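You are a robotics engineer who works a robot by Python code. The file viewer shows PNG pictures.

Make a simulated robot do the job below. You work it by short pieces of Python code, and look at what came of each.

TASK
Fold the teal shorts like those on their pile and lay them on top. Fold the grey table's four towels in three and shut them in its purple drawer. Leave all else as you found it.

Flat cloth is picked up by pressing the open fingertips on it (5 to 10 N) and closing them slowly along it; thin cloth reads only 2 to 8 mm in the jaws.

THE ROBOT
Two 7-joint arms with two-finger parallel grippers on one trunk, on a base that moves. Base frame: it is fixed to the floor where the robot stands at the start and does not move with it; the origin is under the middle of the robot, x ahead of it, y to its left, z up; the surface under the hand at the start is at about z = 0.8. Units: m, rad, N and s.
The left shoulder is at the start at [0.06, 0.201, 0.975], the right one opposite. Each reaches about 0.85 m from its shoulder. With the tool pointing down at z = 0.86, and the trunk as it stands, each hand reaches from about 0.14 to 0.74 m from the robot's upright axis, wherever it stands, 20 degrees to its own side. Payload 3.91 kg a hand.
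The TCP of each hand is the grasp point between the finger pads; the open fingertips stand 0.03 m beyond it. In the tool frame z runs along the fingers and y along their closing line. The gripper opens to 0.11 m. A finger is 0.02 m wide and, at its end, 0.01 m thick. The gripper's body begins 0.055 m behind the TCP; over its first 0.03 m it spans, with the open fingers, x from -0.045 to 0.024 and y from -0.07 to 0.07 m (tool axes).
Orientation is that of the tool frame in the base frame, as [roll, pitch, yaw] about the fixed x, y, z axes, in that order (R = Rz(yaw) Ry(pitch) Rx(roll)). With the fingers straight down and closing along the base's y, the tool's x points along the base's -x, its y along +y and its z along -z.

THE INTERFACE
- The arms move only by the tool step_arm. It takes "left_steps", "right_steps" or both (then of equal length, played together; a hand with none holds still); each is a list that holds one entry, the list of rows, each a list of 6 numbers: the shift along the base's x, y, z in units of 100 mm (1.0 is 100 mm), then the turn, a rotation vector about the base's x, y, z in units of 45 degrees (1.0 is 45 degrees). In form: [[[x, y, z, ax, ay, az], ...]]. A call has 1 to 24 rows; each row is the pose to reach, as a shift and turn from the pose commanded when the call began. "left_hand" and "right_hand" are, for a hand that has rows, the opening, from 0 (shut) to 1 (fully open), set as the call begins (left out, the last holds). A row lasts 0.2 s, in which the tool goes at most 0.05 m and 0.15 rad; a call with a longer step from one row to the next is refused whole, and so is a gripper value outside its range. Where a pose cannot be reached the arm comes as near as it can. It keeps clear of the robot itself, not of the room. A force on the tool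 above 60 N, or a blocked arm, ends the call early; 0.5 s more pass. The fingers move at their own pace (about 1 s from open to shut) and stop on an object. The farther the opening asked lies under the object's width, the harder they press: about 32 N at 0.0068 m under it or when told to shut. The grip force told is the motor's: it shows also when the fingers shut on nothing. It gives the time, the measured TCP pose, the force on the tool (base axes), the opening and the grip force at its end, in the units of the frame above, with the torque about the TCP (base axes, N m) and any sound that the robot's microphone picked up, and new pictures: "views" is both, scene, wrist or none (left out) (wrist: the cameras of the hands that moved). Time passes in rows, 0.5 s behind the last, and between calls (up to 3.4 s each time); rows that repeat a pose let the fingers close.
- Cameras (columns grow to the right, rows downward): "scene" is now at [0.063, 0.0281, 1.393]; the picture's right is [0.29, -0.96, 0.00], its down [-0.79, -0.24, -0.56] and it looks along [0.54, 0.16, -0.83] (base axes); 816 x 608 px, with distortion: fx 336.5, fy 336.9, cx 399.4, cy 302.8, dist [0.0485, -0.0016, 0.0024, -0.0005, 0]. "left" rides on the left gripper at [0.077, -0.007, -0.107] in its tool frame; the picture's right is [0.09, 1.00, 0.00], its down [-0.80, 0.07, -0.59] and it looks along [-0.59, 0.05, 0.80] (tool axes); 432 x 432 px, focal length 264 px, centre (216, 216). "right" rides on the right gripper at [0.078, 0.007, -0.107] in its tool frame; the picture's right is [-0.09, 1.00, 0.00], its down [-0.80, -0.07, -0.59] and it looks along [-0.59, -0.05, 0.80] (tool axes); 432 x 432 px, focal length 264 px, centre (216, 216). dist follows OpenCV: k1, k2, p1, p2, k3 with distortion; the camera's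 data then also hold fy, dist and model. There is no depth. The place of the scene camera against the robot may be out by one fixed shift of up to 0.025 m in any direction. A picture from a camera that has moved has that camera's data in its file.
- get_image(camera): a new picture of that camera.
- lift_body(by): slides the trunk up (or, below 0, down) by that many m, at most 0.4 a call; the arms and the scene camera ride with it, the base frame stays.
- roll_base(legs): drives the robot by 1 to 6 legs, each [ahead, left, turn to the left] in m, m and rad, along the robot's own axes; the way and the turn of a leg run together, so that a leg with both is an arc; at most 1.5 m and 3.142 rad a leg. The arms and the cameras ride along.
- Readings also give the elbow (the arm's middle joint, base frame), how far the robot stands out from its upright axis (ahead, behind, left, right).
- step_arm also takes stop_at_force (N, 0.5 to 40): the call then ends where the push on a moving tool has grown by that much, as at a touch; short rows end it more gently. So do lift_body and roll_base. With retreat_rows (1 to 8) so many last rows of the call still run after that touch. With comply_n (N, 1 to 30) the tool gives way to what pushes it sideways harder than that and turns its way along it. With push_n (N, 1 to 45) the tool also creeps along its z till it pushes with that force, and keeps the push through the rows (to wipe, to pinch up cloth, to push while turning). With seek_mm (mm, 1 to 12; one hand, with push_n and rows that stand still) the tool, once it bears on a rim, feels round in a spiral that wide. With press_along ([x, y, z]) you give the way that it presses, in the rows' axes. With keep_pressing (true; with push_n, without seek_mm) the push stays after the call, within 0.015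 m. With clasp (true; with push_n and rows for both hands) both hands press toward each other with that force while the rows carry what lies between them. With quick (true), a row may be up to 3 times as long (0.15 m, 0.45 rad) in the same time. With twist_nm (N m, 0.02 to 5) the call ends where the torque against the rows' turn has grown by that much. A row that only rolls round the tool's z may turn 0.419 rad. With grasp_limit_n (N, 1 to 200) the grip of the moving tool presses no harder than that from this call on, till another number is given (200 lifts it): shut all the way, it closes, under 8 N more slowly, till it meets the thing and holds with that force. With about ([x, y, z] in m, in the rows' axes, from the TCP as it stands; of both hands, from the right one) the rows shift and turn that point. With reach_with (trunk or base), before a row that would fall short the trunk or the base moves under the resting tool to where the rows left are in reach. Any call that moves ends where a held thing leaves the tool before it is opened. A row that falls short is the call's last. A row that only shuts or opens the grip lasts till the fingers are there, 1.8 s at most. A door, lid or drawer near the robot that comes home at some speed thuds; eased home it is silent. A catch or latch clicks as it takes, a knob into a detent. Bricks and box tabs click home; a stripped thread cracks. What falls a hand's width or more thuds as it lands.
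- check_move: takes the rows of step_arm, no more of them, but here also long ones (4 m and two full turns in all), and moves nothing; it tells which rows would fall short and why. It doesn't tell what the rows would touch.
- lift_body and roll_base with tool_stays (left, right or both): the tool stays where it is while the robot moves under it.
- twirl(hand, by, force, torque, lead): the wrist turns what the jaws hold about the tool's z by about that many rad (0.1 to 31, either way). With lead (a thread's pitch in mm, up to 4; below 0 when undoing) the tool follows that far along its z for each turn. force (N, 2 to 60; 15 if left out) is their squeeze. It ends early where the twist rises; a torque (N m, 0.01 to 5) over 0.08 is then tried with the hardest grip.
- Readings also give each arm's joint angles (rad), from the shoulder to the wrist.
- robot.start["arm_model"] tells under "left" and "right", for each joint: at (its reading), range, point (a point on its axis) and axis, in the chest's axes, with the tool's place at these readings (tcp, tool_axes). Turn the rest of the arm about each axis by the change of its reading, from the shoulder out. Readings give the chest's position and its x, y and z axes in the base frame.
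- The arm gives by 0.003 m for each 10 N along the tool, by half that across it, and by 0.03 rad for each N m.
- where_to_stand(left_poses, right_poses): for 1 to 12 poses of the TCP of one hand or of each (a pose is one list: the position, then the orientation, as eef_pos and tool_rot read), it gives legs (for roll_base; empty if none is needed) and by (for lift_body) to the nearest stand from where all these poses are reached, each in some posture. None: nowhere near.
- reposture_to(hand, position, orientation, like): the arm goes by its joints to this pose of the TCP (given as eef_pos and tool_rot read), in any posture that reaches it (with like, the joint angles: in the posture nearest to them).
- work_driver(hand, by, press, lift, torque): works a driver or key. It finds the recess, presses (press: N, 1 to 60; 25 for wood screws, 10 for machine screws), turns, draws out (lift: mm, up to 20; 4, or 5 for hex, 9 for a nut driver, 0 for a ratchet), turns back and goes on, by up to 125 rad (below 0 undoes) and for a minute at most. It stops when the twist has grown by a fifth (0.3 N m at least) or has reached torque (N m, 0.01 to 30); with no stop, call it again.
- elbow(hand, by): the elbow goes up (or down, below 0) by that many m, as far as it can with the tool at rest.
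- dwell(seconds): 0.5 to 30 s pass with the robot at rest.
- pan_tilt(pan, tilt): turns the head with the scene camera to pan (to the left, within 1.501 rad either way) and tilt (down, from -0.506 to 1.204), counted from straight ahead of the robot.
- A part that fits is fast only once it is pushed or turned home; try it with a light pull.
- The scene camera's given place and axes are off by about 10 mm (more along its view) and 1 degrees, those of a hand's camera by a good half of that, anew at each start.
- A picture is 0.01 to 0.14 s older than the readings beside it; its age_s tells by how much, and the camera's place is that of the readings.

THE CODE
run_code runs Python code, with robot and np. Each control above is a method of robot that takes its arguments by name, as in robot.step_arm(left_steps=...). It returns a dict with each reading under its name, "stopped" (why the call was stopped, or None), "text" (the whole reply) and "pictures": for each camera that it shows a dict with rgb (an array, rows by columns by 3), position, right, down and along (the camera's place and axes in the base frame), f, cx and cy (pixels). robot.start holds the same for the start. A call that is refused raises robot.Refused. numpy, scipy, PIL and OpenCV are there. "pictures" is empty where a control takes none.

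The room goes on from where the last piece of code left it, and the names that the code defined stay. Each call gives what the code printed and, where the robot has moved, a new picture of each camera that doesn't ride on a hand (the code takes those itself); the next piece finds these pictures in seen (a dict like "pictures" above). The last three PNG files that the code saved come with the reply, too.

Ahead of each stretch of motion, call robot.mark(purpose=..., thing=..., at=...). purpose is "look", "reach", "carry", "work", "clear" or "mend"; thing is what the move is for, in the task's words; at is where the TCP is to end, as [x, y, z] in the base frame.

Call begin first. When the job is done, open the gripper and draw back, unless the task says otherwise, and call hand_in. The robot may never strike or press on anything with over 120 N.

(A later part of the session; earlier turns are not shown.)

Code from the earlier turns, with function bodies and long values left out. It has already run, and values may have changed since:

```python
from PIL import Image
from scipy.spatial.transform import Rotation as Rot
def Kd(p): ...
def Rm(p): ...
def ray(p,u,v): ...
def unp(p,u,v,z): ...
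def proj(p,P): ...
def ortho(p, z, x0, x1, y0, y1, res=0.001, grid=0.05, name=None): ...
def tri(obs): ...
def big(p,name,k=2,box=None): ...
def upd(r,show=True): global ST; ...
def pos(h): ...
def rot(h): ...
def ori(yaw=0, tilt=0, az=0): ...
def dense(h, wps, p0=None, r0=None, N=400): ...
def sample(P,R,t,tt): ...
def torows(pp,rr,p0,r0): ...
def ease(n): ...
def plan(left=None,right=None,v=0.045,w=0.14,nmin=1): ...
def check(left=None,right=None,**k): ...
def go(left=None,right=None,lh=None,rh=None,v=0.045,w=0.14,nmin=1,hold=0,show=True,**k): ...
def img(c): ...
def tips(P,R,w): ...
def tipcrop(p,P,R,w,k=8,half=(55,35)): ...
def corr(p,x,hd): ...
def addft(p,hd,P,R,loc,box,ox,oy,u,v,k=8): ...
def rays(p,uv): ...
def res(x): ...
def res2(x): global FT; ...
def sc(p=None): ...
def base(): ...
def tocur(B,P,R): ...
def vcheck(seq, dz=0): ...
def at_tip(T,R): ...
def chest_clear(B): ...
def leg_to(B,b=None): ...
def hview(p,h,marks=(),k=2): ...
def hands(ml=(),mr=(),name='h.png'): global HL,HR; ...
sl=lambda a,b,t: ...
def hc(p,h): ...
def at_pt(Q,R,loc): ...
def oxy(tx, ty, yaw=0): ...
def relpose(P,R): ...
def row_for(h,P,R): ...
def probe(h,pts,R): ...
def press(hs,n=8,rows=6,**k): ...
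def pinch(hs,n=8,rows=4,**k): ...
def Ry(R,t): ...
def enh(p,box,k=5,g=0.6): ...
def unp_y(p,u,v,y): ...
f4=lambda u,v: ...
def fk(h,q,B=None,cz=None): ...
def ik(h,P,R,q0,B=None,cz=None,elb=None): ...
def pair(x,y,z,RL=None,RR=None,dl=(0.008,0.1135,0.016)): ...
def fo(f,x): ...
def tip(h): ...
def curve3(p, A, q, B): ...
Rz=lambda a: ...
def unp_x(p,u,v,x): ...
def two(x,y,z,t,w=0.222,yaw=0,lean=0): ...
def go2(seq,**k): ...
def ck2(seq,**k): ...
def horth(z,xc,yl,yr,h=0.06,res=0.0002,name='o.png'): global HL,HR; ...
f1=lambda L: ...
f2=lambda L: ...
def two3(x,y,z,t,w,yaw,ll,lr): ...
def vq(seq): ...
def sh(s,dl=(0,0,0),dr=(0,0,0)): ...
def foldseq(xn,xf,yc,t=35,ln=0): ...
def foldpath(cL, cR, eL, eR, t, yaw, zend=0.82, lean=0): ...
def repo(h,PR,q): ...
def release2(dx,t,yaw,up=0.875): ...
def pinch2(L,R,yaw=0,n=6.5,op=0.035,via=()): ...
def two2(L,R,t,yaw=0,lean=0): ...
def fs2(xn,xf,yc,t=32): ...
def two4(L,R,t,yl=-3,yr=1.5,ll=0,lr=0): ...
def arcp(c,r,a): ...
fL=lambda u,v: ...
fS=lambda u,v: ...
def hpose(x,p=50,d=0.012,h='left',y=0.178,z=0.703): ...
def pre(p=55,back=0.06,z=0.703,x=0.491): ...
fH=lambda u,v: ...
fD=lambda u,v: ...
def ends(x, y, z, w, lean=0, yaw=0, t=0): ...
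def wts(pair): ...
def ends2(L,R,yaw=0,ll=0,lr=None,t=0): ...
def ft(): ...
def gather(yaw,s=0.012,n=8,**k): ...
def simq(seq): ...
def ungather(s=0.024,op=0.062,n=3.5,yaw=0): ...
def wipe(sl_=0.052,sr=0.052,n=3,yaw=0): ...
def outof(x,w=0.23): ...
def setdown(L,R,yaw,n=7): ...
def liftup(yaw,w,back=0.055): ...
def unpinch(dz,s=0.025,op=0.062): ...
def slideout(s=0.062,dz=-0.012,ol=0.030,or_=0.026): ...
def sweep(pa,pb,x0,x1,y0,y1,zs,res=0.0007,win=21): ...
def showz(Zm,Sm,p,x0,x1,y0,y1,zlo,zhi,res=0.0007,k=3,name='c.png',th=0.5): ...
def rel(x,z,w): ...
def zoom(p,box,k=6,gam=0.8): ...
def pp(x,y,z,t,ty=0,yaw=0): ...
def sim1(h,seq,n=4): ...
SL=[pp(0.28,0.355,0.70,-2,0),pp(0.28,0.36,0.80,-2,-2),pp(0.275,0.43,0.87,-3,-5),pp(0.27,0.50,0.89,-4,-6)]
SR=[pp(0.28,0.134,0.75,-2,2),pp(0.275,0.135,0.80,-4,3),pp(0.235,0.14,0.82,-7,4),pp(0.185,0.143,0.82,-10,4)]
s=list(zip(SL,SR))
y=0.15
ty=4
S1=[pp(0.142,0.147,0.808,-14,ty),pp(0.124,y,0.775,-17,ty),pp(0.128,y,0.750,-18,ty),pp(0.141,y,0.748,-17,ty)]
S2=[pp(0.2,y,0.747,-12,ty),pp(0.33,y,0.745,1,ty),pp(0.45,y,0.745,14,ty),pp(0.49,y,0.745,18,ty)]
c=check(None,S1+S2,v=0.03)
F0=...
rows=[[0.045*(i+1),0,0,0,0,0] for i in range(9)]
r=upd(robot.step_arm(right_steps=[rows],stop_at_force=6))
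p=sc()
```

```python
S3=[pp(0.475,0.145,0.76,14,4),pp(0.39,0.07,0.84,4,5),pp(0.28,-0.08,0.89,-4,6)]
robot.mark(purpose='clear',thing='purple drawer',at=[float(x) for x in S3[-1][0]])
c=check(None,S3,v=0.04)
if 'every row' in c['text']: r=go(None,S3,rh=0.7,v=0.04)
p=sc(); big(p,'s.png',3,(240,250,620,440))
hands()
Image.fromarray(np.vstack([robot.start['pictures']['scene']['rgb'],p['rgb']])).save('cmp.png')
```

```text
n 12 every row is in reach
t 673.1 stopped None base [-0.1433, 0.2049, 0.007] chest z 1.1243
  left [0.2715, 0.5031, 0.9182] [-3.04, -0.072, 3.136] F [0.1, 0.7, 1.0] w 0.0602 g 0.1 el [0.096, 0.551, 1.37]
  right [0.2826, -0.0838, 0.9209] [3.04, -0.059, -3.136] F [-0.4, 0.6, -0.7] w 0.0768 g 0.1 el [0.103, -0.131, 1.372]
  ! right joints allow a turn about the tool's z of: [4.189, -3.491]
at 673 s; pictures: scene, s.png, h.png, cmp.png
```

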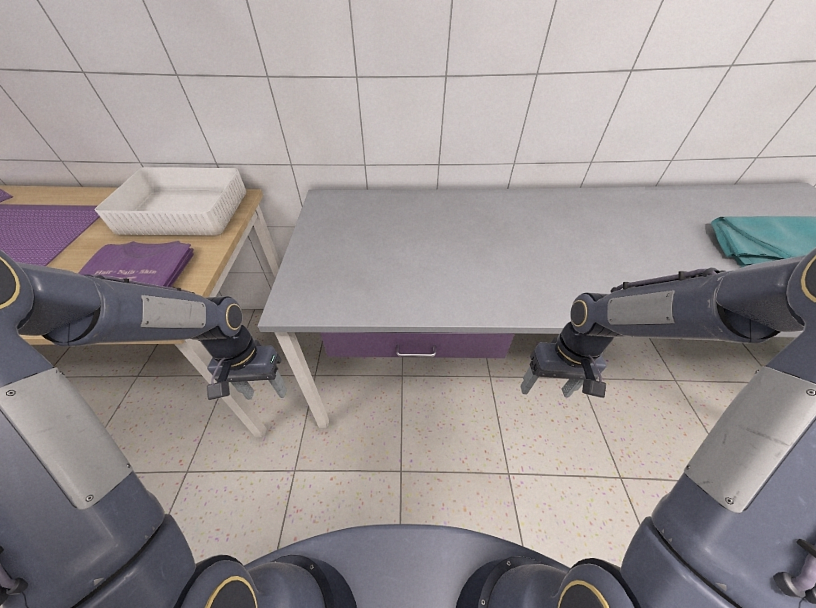

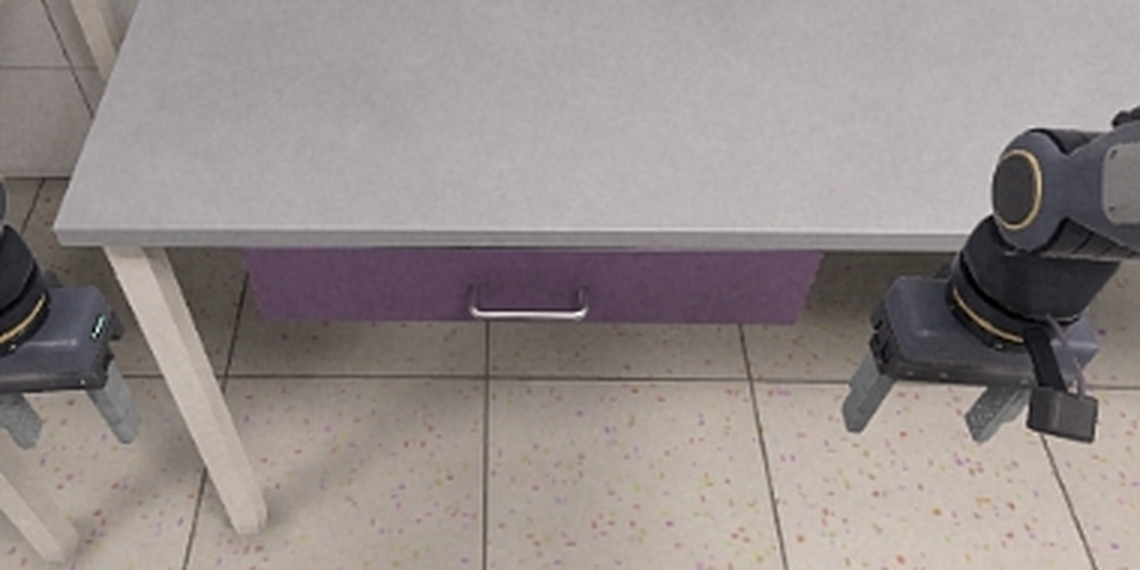

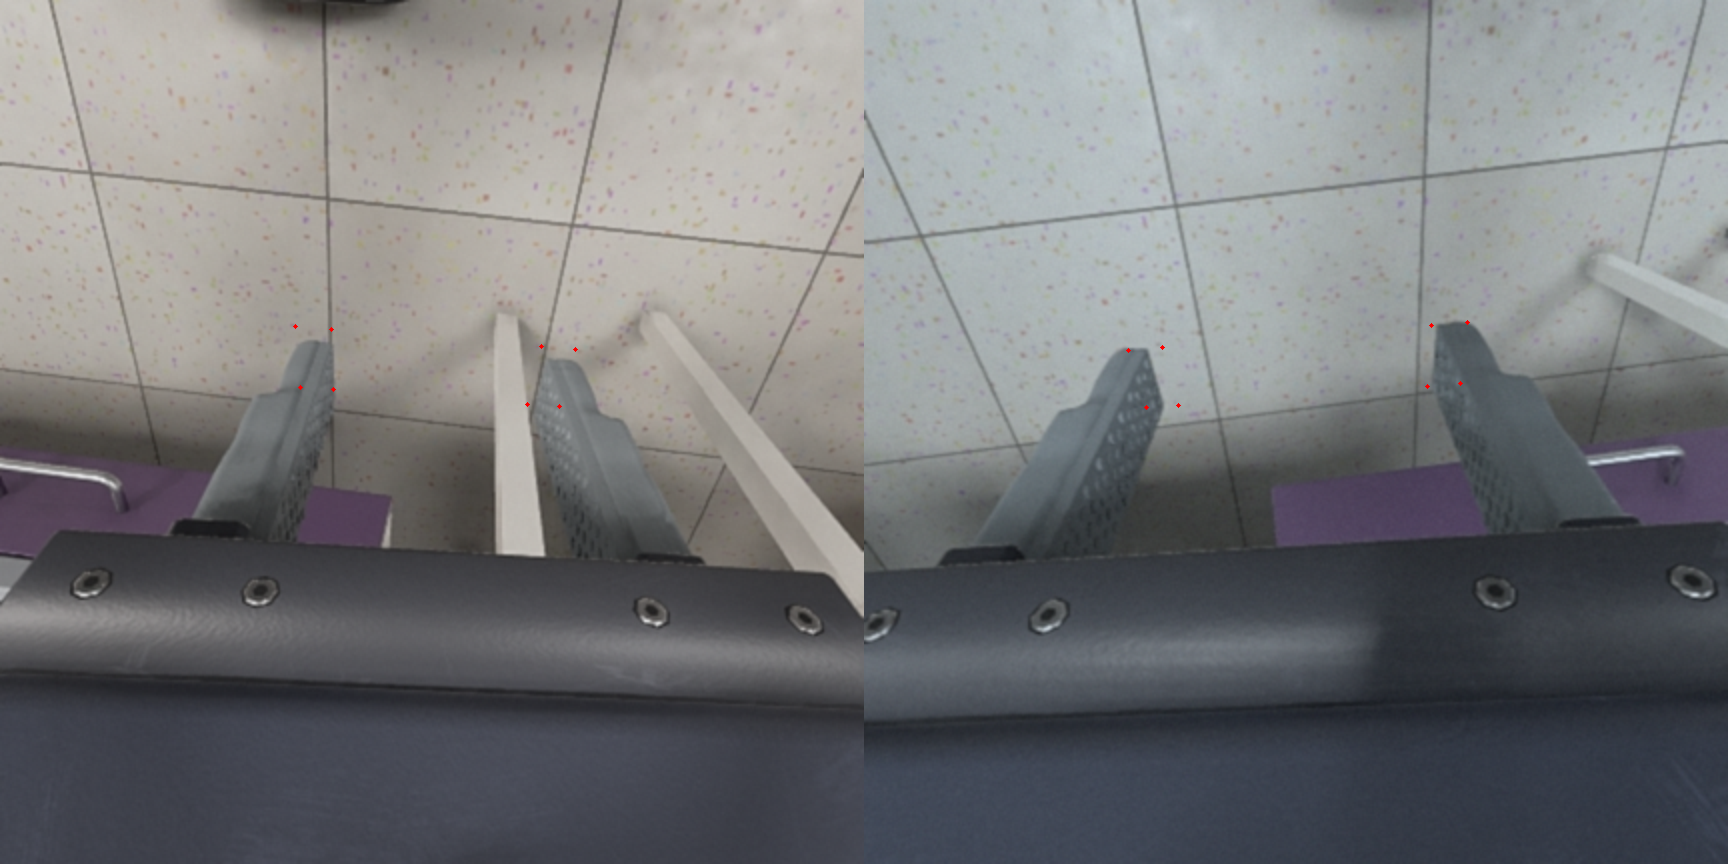

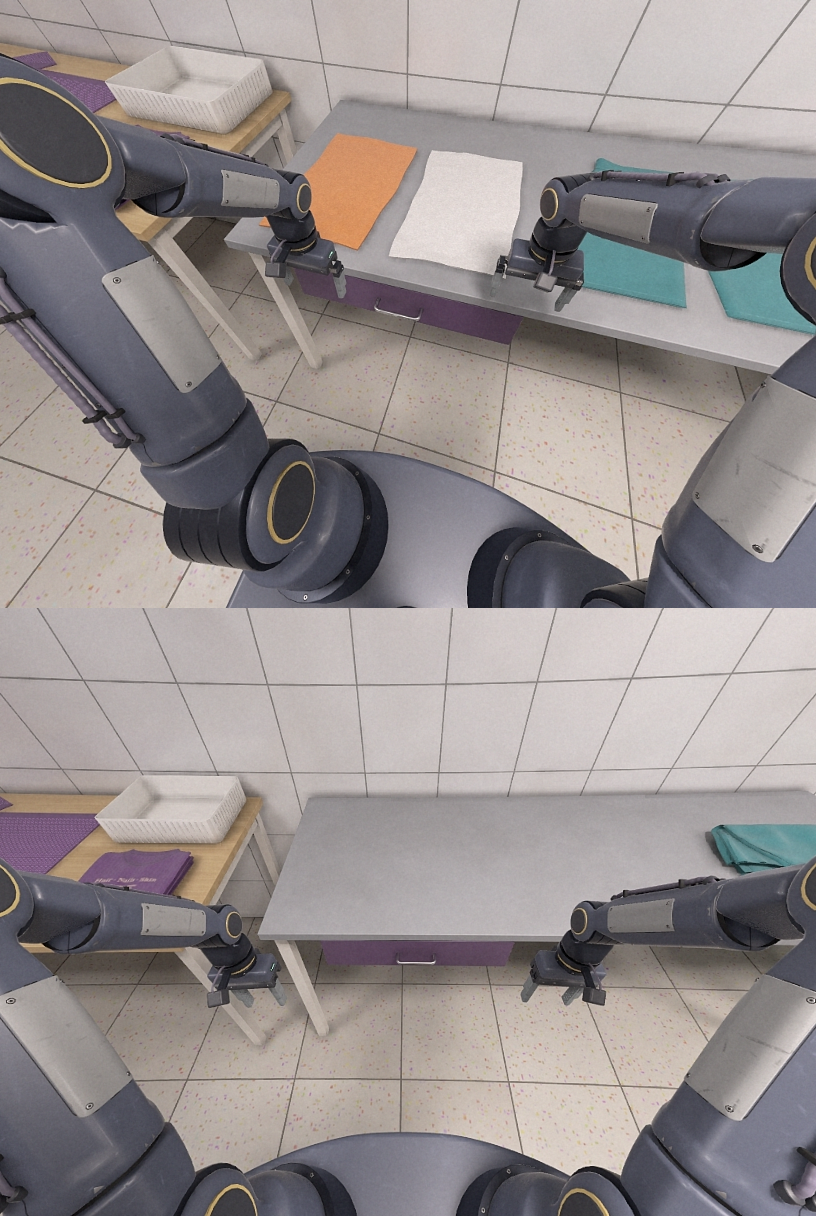

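Request:
hand_in()

```text
Handed in.
```

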